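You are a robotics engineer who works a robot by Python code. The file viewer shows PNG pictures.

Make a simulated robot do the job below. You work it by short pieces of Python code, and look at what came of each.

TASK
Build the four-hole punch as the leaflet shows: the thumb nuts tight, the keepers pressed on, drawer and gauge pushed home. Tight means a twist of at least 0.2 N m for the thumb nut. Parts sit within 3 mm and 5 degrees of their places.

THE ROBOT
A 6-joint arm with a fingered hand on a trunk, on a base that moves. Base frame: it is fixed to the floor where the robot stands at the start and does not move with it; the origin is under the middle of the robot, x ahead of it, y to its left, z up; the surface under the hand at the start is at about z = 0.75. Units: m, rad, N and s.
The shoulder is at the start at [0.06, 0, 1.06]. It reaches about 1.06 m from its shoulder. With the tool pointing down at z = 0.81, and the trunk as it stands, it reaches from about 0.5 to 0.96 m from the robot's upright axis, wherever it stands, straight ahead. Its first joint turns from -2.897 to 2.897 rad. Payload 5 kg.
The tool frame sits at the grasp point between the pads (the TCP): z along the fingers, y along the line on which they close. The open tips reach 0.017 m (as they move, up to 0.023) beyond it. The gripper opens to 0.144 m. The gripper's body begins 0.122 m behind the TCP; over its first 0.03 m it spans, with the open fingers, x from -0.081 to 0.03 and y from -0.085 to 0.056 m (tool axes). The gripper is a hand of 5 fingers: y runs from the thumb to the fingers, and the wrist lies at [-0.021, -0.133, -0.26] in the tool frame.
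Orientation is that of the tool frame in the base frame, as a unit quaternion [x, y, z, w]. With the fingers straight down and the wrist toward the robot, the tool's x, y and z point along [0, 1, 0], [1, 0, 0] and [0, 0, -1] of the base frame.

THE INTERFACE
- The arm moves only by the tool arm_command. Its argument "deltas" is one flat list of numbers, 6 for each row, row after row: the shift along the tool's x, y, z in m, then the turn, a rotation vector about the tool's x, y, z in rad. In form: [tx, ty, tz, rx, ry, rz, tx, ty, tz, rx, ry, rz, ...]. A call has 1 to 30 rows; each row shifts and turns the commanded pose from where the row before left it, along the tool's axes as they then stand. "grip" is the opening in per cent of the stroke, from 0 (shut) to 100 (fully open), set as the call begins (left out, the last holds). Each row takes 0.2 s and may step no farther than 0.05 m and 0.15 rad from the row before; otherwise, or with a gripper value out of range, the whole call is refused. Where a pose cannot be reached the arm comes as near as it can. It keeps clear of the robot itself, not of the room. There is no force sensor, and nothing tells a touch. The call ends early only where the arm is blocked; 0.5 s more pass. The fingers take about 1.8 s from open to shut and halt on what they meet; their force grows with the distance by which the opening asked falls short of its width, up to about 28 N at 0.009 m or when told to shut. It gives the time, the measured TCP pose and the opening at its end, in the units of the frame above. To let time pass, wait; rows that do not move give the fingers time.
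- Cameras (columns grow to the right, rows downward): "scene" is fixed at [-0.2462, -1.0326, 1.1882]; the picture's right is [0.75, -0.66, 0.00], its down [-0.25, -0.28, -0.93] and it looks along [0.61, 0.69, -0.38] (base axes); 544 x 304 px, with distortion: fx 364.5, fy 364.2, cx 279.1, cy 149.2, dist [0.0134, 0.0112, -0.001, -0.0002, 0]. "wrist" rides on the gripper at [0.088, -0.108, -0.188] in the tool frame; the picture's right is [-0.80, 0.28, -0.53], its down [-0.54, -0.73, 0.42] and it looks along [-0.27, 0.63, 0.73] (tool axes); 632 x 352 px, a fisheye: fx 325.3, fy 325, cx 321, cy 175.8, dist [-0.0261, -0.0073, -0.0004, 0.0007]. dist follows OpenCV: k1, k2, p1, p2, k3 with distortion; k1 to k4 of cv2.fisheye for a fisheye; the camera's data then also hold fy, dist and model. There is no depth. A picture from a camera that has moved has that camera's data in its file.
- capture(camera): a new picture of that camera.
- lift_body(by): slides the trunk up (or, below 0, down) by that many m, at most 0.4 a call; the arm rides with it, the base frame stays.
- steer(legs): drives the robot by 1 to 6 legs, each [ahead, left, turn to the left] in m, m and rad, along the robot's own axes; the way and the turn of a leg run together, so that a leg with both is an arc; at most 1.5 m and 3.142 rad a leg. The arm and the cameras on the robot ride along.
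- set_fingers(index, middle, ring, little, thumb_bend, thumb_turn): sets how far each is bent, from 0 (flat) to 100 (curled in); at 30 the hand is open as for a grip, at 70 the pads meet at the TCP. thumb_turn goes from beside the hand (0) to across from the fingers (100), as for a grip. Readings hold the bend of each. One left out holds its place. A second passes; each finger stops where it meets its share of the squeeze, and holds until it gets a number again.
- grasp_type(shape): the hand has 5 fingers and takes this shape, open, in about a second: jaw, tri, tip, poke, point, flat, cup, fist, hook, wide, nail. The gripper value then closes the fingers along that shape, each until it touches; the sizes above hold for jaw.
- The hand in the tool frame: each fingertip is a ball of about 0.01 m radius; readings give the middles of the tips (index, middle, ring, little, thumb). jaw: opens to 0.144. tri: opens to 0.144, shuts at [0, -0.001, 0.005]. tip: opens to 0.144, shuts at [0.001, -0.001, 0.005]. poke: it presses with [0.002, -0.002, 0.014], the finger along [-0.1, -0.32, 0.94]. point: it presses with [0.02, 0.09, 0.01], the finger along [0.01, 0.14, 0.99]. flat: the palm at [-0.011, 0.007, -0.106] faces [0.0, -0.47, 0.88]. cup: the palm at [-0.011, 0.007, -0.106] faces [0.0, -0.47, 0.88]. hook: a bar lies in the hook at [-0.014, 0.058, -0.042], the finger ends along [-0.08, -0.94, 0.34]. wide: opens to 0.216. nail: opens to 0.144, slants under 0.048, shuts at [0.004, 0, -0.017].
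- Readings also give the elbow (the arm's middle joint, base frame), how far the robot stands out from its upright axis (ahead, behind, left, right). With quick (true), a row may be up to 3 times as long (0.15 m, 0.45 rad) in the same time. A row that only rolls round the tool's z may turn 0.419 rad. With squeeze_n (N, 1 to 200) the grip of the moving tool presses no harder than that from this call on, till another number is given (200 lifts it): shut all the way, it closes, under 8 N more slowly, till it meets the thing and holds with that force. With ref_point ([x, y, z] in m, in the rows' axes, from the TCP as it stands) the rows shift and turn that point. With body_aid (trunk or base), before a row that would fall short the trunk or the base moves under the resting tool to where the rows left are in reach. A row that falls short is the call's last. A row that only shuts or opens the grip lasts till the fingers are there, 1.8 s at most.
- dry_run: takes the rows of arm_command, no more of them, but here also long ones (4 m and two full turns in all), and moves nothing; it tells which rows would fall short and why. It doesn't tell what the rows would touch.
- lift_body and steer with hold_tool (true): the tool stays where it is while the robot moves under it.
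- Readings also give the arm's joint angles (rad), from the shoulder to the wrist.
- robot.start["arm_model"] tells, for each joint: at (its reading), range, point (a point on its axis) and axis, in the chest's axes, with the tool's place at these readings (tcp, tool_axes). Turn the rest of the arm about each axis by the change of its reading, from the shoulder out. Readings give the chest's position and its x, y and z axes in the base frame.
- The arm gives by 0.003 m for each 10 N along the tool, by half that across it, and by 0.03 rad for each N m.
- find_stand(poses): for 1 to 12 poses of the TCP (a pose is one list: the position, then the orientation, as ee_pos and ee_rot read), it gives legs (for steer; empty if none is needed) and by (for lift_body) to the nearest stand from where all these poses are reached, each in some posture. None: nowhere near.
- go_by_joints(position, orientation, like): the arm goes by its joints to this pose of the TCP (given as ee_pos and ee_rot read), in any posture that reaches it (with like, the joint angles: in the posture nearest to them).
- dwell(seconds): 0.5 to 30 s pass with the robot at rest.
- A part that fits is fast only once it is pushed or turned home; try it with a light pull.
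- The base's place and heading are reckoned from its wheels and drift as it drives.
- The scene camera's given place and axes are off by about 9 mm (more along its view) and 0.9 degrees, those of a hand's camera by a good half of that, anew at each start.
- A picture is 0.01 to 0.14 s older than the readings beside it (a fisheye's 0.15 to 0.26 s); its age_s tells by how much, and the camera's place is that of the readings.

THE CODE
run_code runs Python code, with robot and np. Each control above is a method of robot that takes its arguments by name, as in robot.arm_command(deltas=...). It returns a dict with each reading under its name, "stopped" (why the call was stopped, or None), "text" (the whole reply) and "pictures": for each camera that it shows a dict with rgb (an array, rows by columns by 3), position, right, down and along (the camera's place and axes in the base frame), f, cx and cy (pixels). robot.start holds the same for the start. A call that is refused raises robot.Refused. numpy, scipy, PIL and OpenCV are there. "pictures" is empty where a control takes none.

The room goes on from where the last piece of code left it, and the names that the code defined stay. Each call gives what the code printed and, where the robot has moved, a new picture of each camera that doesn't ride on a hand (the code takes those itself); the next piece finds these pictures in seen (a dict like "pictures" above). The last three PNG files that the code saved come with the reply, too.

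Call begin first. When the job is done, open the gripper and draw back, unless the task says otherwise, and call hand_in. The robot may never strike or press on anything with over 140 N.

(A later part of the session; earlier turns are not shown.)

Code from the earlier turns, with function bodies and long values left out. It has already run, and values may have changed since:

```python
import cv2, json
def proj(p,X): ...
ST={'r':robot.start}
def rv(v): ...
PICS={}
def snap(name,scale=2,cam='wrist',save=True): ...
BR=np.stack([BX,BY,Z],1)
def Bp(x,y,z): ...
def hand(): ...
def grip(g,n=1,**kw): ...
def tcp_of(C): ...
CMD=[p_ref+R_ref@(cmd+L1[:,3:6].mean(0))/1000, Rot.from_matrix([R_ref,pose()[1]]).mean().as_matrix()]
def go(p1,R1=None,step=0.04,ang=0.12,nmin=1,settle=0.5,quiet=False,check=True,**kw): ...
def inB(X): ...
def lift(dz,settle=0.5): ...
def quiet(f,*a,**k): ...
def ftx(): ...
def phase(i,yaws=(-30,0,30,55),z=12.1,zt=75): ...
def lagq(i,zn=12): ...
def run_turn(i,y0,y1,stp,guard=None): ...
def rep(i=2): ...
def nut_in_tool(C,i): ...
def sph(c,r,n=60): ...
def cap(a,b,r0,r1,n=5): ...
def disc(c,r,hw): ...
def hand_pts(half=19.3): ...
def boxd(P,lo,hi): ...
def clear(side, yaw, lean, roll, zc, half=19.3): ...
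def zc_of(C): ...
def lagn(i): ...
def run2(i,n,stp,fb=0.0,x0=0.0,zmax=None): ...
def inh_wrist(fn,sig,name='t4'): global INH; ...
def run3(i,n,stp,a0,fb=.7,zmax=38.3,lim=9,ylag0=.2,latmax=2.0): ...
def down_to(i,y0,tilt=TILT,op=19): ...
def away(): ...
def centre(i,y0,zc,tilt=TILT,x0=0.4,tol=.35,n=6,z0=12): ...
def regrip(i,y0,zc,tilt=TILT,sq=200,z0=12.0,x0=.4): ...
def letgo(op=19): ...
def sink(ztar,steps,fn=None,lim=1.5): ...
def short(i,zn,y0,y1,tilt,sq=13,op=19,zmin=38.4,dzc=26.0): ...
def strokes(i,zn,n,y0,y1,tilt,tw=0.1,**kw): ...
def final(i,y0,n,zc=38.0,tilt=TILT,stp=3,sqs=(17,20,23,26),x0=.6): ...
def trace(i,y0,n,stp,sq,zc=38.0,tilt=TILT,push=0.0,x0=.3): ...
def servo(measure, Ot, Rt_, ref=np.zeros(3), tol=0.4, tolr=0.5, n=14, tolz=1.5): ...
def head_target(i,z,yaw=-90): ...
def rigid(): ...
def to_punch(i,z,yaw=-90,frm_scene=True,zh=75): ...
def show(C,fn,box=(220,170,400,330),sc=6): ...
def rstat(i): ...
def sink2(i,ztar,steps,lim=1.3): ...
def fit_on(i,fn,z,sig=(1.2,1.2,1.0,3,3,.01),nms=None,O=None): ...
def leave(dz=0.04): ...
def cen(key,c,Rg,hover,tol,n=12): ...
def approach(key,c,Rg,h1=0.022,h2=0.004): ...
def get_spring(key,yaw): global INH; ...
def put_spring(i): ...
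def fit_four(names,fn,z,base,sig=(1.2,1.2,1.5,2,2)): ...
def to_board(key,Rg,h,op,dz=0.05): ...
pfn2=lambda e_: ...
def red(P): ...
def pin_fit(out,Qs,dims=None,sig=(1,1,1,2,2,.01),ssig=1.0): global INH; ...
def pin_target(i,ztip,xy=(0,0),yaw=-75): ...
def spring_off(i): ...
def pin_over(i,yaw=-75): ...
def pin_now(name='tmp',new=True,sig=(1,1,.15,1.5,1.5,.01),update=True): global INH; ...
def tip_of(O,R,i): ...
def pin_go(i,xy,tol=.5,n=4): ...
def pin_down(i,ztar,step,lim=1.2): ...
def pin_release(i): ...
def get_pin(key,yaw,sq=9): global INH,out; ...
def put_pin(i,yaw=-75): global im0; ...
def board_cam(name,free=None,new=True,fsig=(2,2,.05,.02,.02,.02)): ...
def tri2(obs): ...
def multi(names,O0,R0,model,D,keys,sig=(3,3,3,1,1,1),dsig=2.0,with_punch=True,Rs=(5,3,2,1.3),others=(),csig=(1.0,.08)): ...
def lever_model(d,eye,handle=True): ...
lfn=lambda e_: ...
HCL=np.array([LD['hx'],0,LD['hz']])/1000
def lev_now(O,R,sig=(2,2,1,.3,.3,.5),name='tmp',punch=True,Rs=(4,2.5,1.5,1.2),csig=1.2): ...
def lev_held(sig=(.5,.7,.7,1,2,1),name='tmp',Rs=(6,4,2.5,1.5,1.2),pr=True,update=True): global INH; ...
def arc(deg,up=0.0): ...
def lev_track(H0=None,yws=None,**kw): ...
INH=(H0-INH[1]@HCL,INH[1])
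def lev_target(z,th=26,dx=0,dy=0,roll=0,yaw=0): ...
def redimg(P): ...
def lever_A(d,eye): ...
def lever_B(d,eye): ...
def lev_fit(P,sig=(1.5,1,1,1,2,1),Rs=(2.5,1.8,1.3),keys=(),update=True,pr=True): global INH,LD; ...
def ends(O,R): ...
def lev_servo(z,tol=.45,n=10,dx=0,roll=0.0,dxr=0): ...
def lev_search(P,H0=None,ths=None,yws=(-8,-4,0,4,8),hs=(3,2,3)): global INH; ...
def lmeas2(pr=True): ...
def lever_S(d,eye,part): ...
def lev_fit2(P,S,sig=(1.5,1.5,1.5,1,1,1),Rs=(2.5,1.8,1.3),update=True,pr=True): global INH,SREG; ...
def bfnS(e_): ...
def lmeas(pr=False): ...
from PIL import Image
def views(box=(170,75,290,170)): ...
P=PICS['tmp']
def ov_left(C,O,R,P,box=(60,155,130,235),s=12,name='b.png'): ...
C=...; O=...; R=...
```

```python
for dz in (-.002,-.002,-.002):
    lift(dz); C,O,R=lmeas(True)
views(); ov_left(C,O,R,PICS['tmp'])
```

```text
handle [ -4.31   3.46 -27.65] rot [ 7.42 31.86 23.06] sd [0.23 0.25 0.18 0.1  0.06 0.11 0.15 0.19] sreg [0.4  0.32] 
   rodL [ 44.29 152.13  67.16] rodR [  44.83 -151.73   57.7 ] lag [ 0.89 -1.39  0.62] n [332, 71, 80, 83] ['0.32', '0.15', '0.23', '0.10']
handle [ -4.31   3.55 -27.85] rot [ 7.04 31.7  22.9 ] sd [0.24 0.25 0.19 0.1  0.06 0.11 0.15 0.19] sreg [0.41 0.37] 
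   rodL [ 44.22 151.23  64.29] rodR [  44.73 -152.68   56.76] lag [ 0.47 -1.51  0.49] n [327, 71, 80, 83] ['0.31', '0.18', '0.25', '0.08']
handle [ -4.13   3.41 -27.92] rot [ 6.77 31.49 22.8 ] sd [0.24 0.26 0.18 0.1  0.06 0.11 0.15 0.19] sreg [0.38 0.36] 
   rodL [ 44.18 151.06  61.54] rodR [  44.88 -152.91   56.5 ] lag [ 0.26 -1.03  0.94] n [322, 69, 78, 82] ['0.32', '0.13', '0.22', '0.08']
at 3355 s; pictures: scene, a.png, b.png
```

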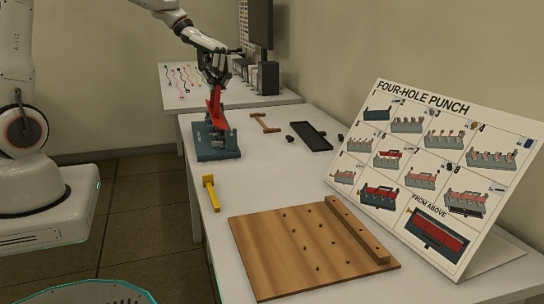

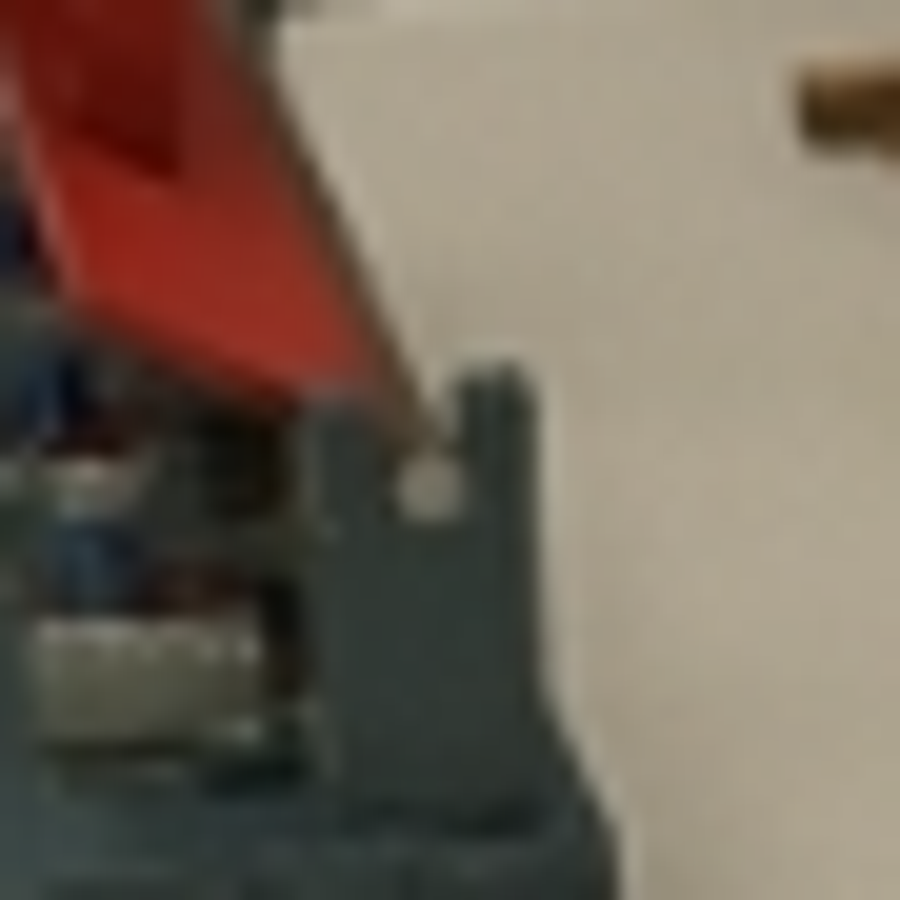

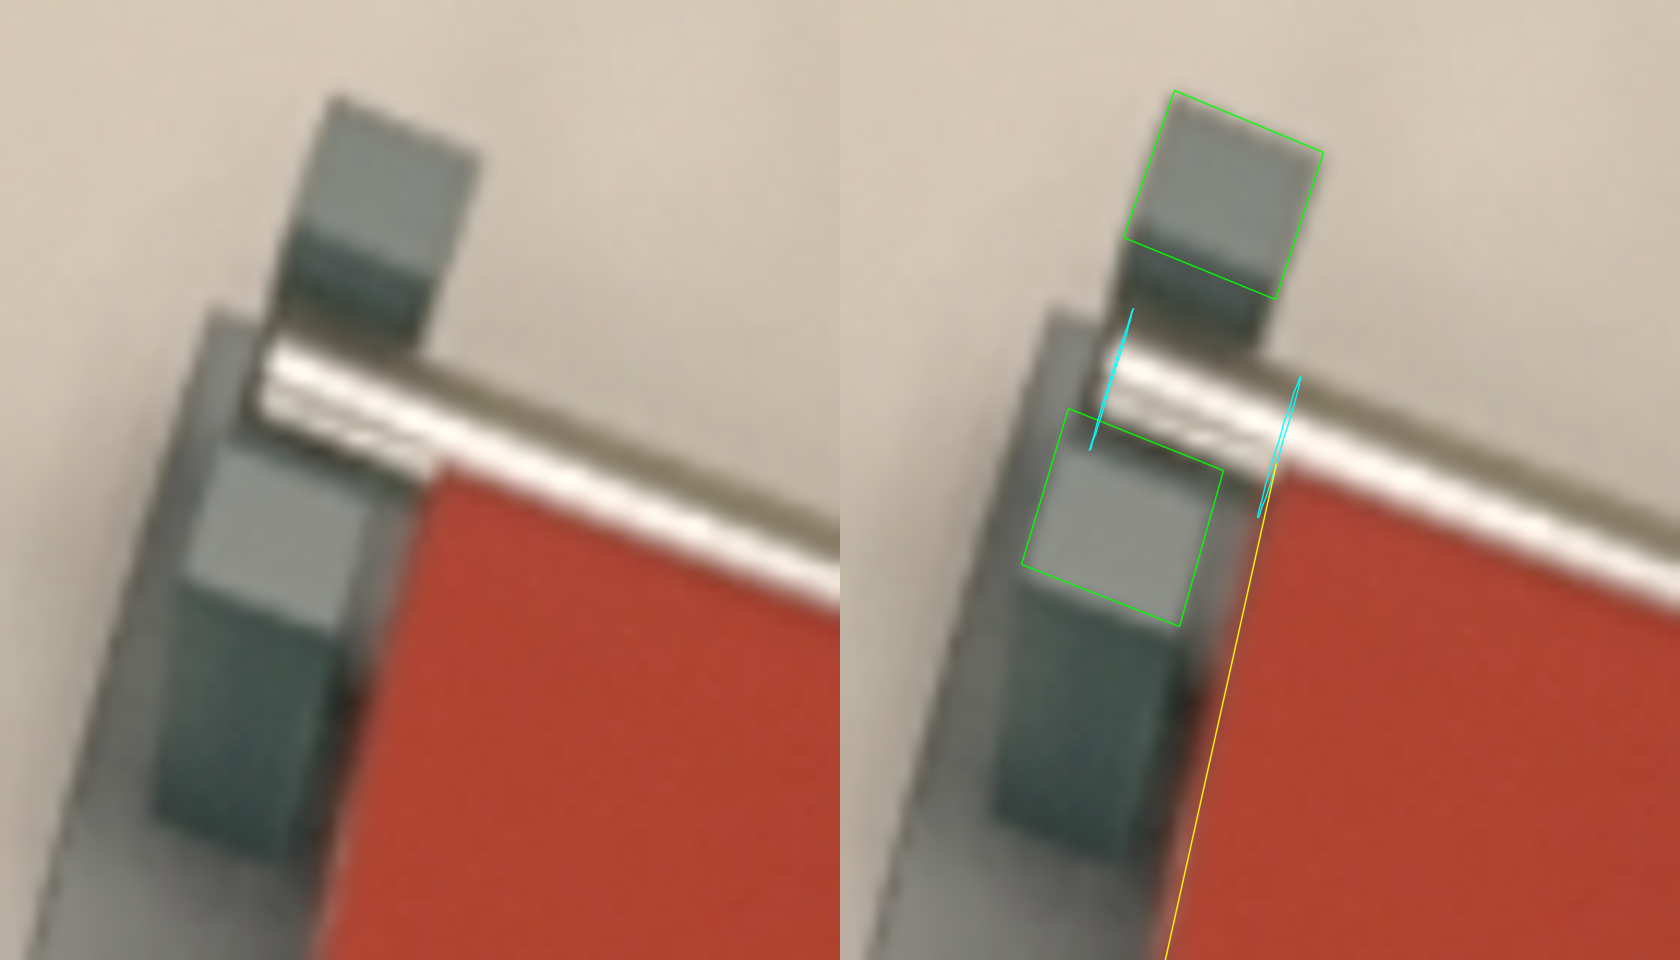

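```python
quiet(go,CMD[0]+BR@np.array([0.3,1.8,-1.5])/1000,step=.002,quiet=True); C,O,R=lmeas(True)
for dz in (-.002,-.0015):
    lift(dz); C,O,R=lmeas(True)
views(); ov_left(C,O,R,PICS['tmp'])
```

```text
handle [ -4.08   3.35 -28.09] rot [ 6.3  31.75 22.71] sd [0.23 0.26 0.18 0.1  0.06 0.11 0.15 0.19] sreg [0.47 0.34] 
   rodL [ 44.36 150.98  59.23] rodR [  44.79 -153.02   56.56] lag [ 0.78 -2.07  1.29] n [321, 69, 81, 82] ['0.30', '0.15', '0.22', '0.07']
handle [ -3.92   3.26 -28.6 ] rot [ 5.86 31.86 22.62] sd [0.24 0.26 0.19 0.1  0.06 0.11 0.15 0.19] sreg [0.43 0.46] 
   rodL [ 44.4  150.85  56.86] rodR [  44.8  -153.16   56.12] lag [ 1.42 -1.69  1.52] n [357, 69, 80, 82] ['0.27', '0.13', '0.24', '0.08']
handle [ -3.86   3.14 -28.98] rot [ 5.87 31.5  22.58] sd [0.24 0.26 0.19 0.1  0.06 0.11 0.15 0.19] sreg [0.42 0.37] 
   rodL [ 44.14 150.86  57.03] rodR [  44.72 -153.15   56.37] lag [ 0.64 -1.81  2.78] n [347, 69, 79, 82] ['0.27', '0.14', '0.25', '0.06']
at 3358 s; pictures: scene, a.png, b.png
```

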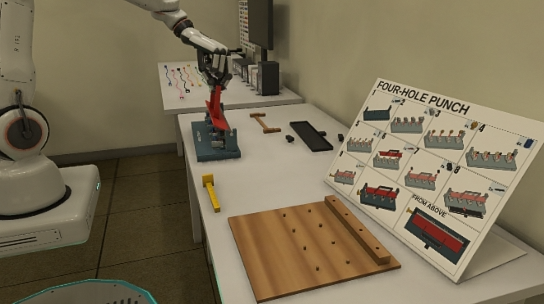

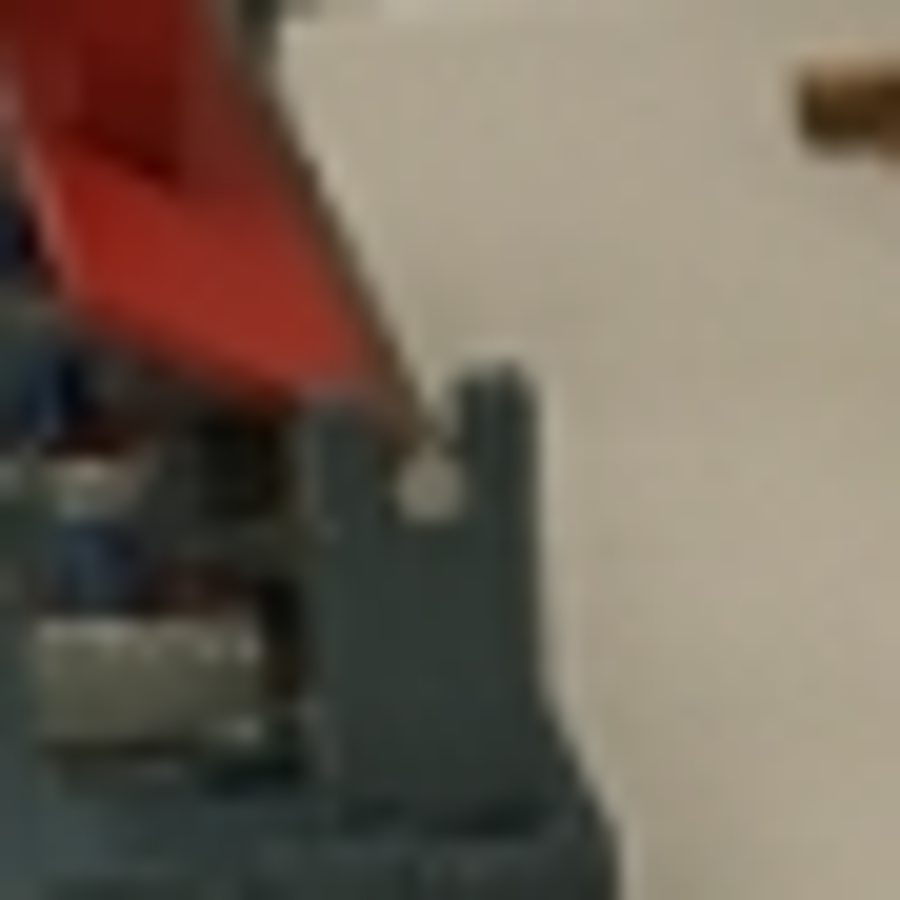

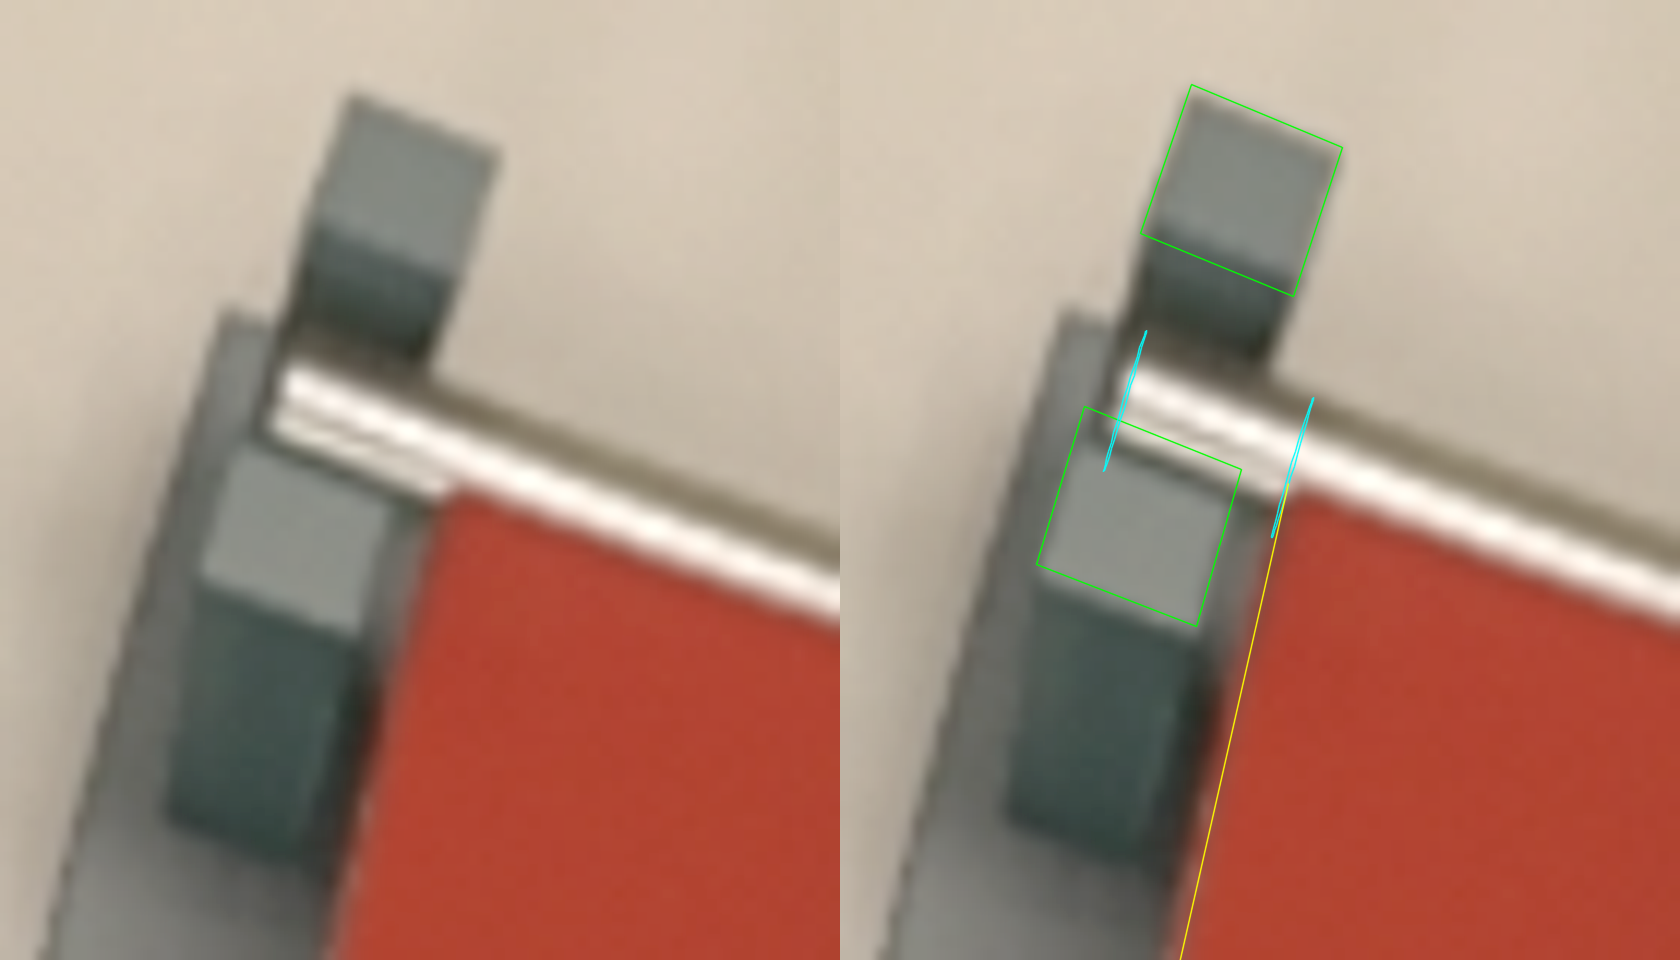

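```python
def theta(R): return np.degrees(np.arcsin(-(BR.T@R)[2,0]))
def swing(deg,frac=0.3,lagz=1.5):
    global C,O,R,INH
    Hc=O+R@HCL; ax=BR[:,1]; Rs_=rv(ax*np.radians(-deg)); H2=O+Rs_@(Hc-O); Rh=rv(ax*np.radians(-deg*frac))
    p,Rr=tcp_of(C); lag=BR.T@(p-CMD[0])*1000
    p2=H2+Rh@(p-Hc); d=p2-p+BR@np.array([0,0,(lag[2]-lagz)*.6])/1000
    quiet(go,CMD[0]+d,Rh@CMD[1],step=.003,ang=.02,quiet=True)
    R2=Rh@Rr; INH=(R2.T@(O-p2),R2.T@(Rs_@R))
    P=snap('tmp',save=False); S=snap('sc',cam='scene',save=False)
    C,O,R=lev_fit2(P,S,sig=(1.5,1.5,1.5,1,2,1),Rs=(4,2.5,1.8,1.3)); print('   theta %.1f'%theta(R),ST['r']['gripper_width'])
for k in range(3): swing(3.5)
views(); Image.fromarray(PICS['tmp']['rgb']).resize((632*2,352*2),Image.BICUBIC).save('b.png')
```

```text
handle [ -4.31   3.07 -29.93] rot [ 6.16 28.34 22.25] sd [0.24 0.28 0.2  0.12 0.06 0.12 0.15 0.19] sreg [0.27 0.33] 
   rodL [ 44.2  151.12  57.45] rodR [  44.31 -152.9    56.97] lag [-0.44 -1.09  1.29] n [290, 64, 79, 86] ['0.31', '0.15', '0.26', '0.06']
   theta 26.9 0.0003
handle [ -4.28   2.87 -29.96] rot [ 7.06 26.38 22.3 ] sd [0.24 0.29 0.22 0.12 0.07 0.11 0.15 0.2 ] sreg [0.09 0.38] 
   rodL [ 44.12 151.01  57.47] rodR [  43.78 -153.03   56.35] lag [-0.18 -1.73  1.19] n [282, 63, 77, 89] ['0.31', '0.14', '0.26', '0.09']
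   theta 23.5 0.0003
handle [ -4.     3.47 -30.32] rot [ 7.1  25.12 22.15] sd [0.23 0.28 0.21 0.12 0.06 0.11 0.15 0.2 ] sreg [0.15 0.36] 
   rodL [ 43.48 151.6   57.06] rodR [  43.6  -152.45   56.9 ] lag [ 1.28 -0.94  1.95] n [280, 63, 75, 92] ['0.32', '0.12', '0.26', '0.09']
   theta 21.3 0.0003
at 3363 s; pictures: scene, a.png, b.png
```

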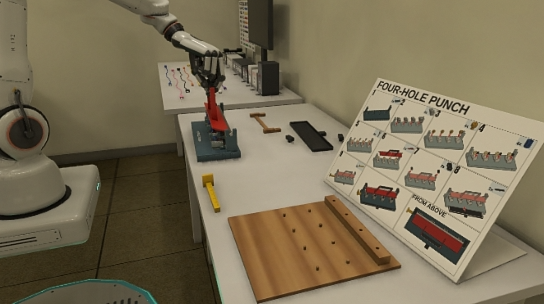

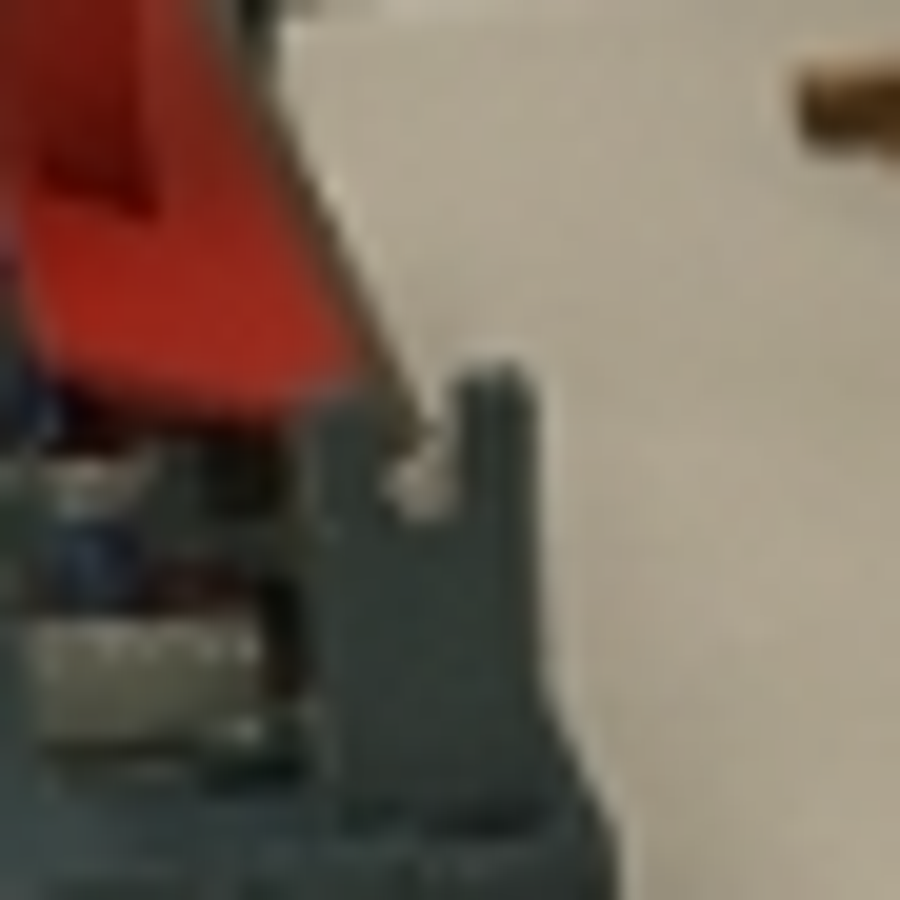

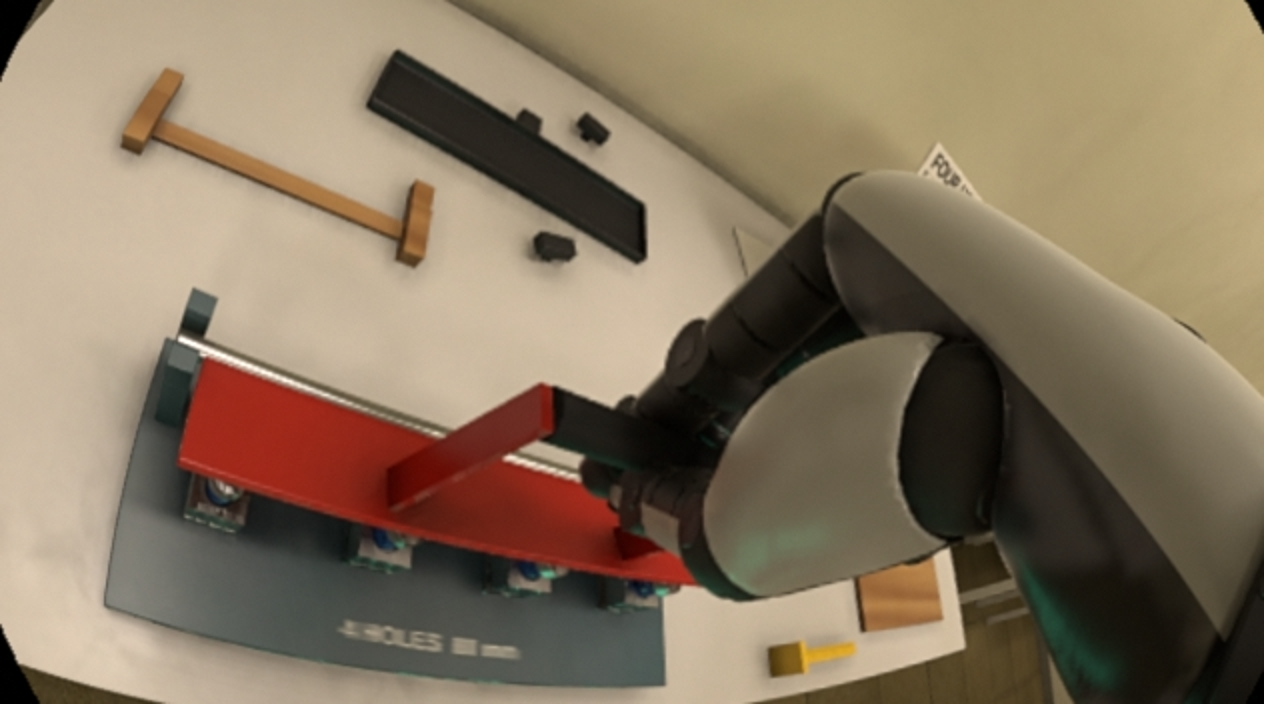

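```python
for k in range(4):
    swing(3.5,frac=.4)
    a,b=ends(O,R)
    if max(a[2],b[2])>60: break
views(); Image.fromarray(PICS['tmp']['rgb']).resize((632*2,352*2),Image.BICUBIC).save('b.png')
```

```text
handle [ -3.29   3.06 -30.46] rot [ 7.72 22.58 22.11] sd [0.23 0.29 0.24 0.12 0.07 0.11 0.15 0.2 ] sreg [-0.08  0.42] 
   rodL [ 43.38 153.33  57.21] rodR [  43.53 -150.74   56.15] lag [ 1.07 -0.37  1.41] n [255, 63, 76, 95] ['0.32', '0.12', '0.27', '0.08']
   theta 17.8 0.0003
handle [ -3.7    3.2  -30.81] rot [ 7.72 21.18 21.97] sd [0.22 0.3  0.25 0.13 0.07 0.11 0.15 0.2 ] sreg [0.03 0.47] 
   rodL [ 43.31 152.36  56.87] rodR [  43.82 -151.73   56.11] lag [ 2.12 -0.82  1.18] n [244, 61, 75, 95] ['0.25', '0.17', '0.25', '0.08']
   theta 14.7 0.0003
handle [ -3.4    4.41 -30.71] rot [ 8.02 19.28 21.45] sd [0.22 0.28 0.23 0.12 0.06 0.1  0.15 0.19] sreg [-0.01  0.38] 
   rodL [ 43.27 150.96  56.53] rodR [  43.81 -153.14   56.32] lag [ 1.37 -1.91  1.57] n [244, 62, 77, 95] ['0.31', '0.16', '0.29', '0.08']
   theta 11.5 0.0003
handle [ -3.2    4.69 -30.65] rot [ 7.92 17.89 21.27] sd [0.22 0.28 0.24 0.12 0.06 0.09 0.16 0.19] sreg [0.16 0.37] 
   rodL [ 43.99 151.54  55.47] rodR [  44.09 -152.59   55.94] lag [ 2.75 -0.99  1.53] n [236, 58, 79, 96] ['0.27', '0.21', '0.26', '0.06']
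   theta 8.6 0.0003
at 3369 s; pictures: scene, a.png, b.png
```

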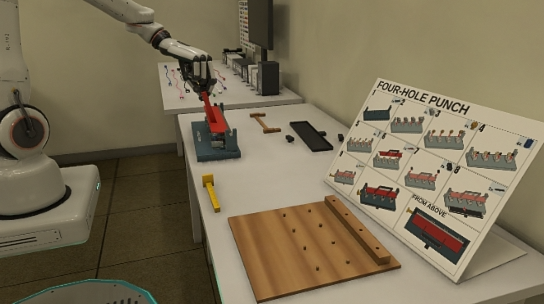

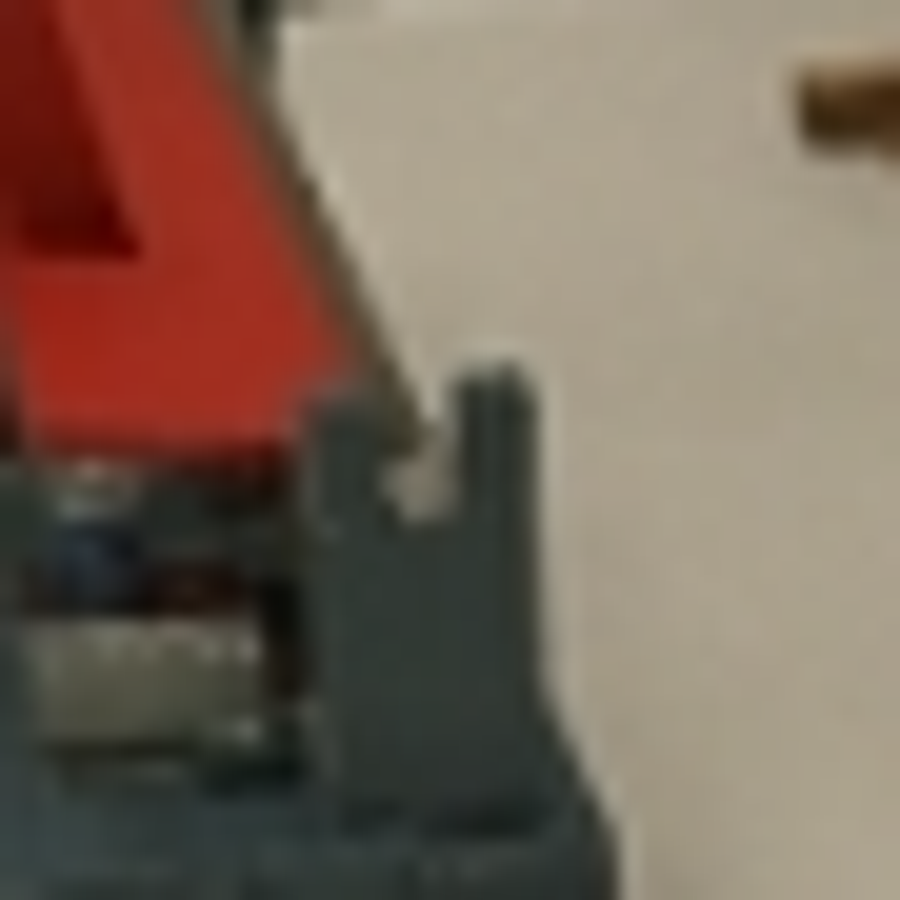

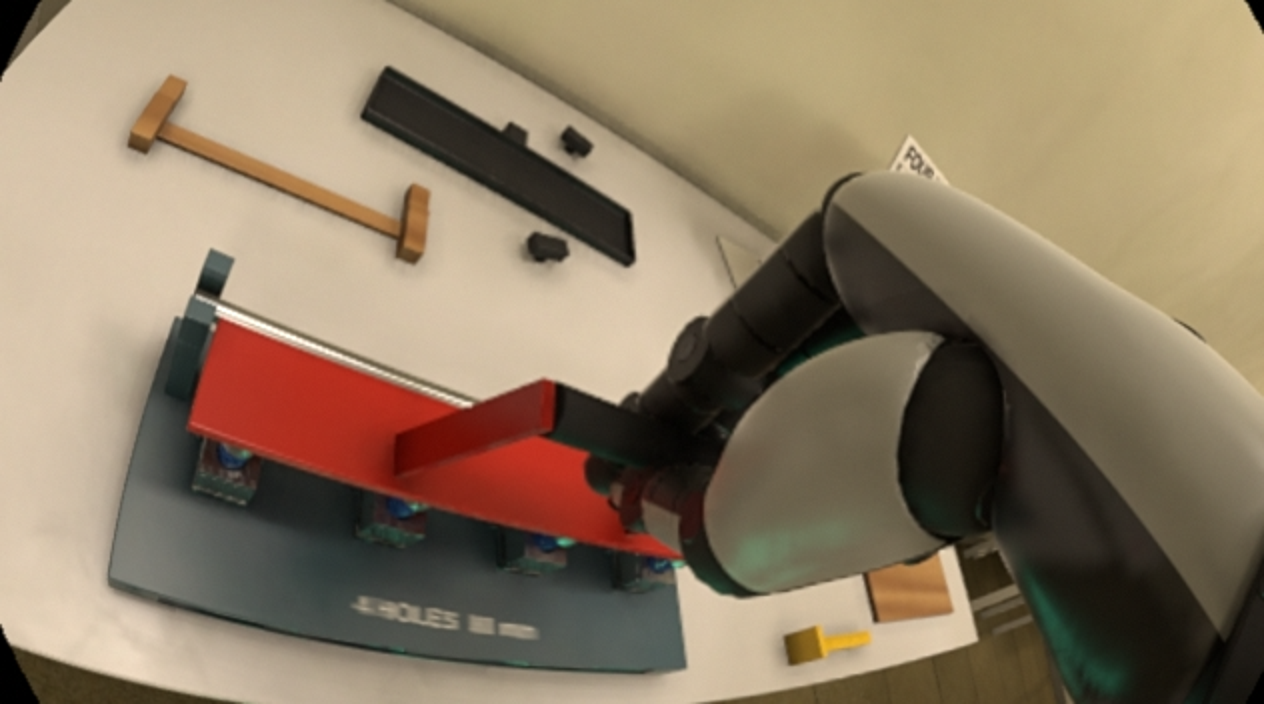

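```python
for k in range(3):
    swing(2.5,frac=.4,lagz=1.0)
    a,b=ends(O,R)
    if max(a[2],b[2])>58.5 or theta(R)<1.5: break
views(); Image.fromarray(PICS['tmp']['rgb']).resize((632*2,352*2),Image.BICUBIC).save('b.png')
```

```text
handle [ -2.89   4.66 -30.79] rot [ 8.01 16.48 21.35] sd [0.22 0.28 0.25 0.12 0.06 0.09 0.16 0.19] sreg [0.25 0.35] 
   rodL [ 44.02 151.64  55.22] rodR [  44.18 -152.5    56.12] lag [ 2.89 -1.04  1.18] n [223, 58, 78, 94] ['0.33', '0.20', '0.24', '0.06']
   theta 6.2 0.0003
handle [ -2.6    4.69 -30.34] rot [ 8.55 14.6  21.02] sd [0.22 0.28 0.26 0.12 0.06 0.09 0.16 0.19] sreg [0.27 0.28] 
   rodL [ 44.07 151.65  54.86] rodR [  44.14 -152.5    56.71] lag [ 2.23 -1.09  1.43] n [208, 57, 78, 84] ['0.39', '0.15', '0.24', '0.06']
   theta 3.5 0.0003
handle [ -2.64   4.73 -30.2 ] rot [ 9.17 12.44 20.93] sd [0.21 0.27 0.26 0.12 0.06 0.09 0.17 0.18] sreg [0.43 0.28] 
   rodL [ 44.34 151.63  56.53] rodR [  44.36 -152.54   56.8 ] lag [ 1.2  -1.52  1.19] n [218, 57, 78, 82] ['0.32', '0.26', '0.21', '0.10']
   theta 0.3 0.0003
at 3372 s; pictures: scene, a.png, b.png
```

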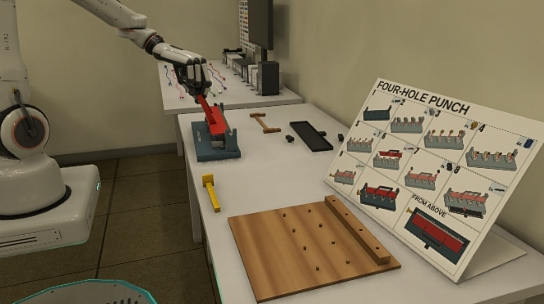

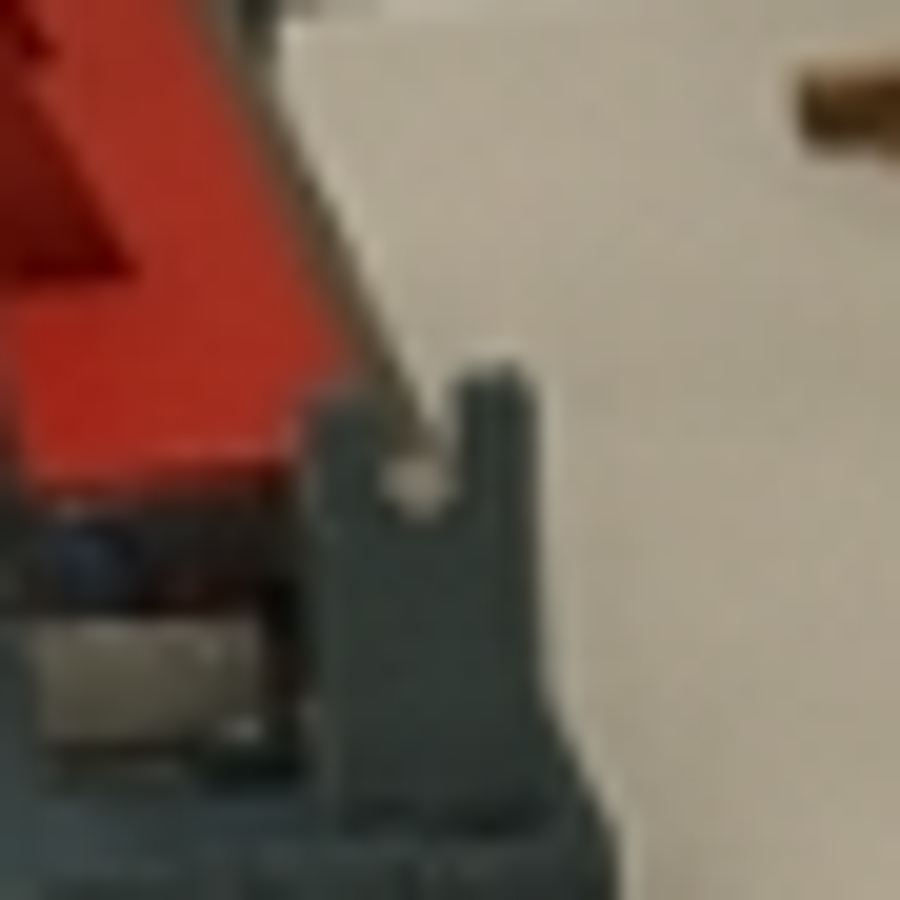

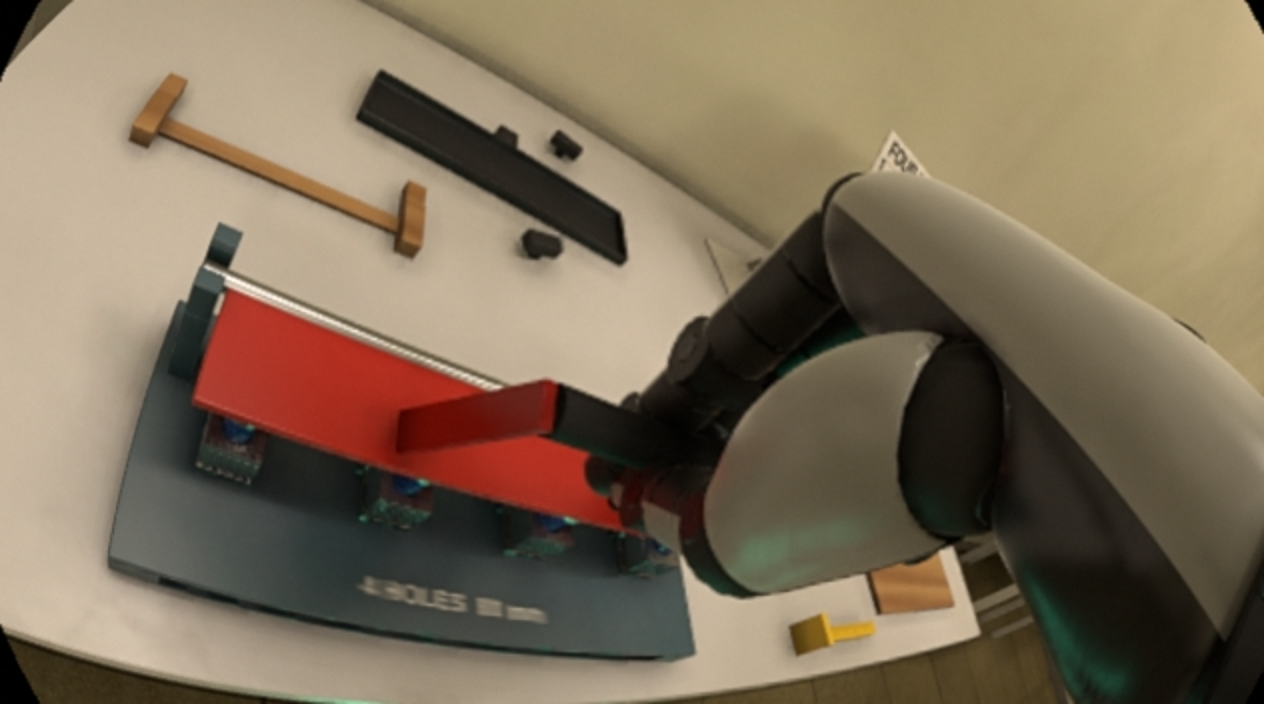

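```python
for g in (3,7,12,20,32,45):
    grip(g,3)
    print(g,ST['r']['gripper_width'],np.round(ST['r'].get('finger_bends',[0]),1) if 'finger_bends' in ST['r'] else '')
P=snap('tmp',save=False); S=snap('sc',cam='scene',save=False)
C,O,R=lev_fit2(P,S,sig=(3,3,3,1,3,1),Rs=(4,2.5,1.8,1.3)); print('   theta %.1f'%theta(R))
views(); Image.fromarray(PICS['tmp']['rgb']).resize((632*2,352*2),Image.BICUBIC).save('b.png'); hand()
```

```text
3 0.0033 
7 0.0096 
12 0.0159 
20 0.0275 
32 0.0442 
45 0.0616 
handle [ -2.19   2.85 -28.18] rot [ 9.03 11.56 21.15] sd [0.18 0.26 0.24 0.11 0.04 0.08 0.16 0.18] sreg [0.03 0.48] 
   rodL [ 43.7  151.01  54.48] rodR [  43.92 -153.15   56.37] lag [ 0.5  -2.34  1.29] n [262, 65, 78, 80] ['0.29', '0.22', '0.24', '0.09']
   theta -0.5
tri 0.0616 [52.0, 52.0, 95.0, 96.0, 54.0, 100.0] [[12.1, 42.8, 6.4], [-12.0, 42.6, 5.3], [-35.1, -10.3, -79.4], [-52.3, -10.7, -87.5], [-0.6, -43.0, 4.1]]
at 3380 s; pictures: scene, a.png, b.png
```

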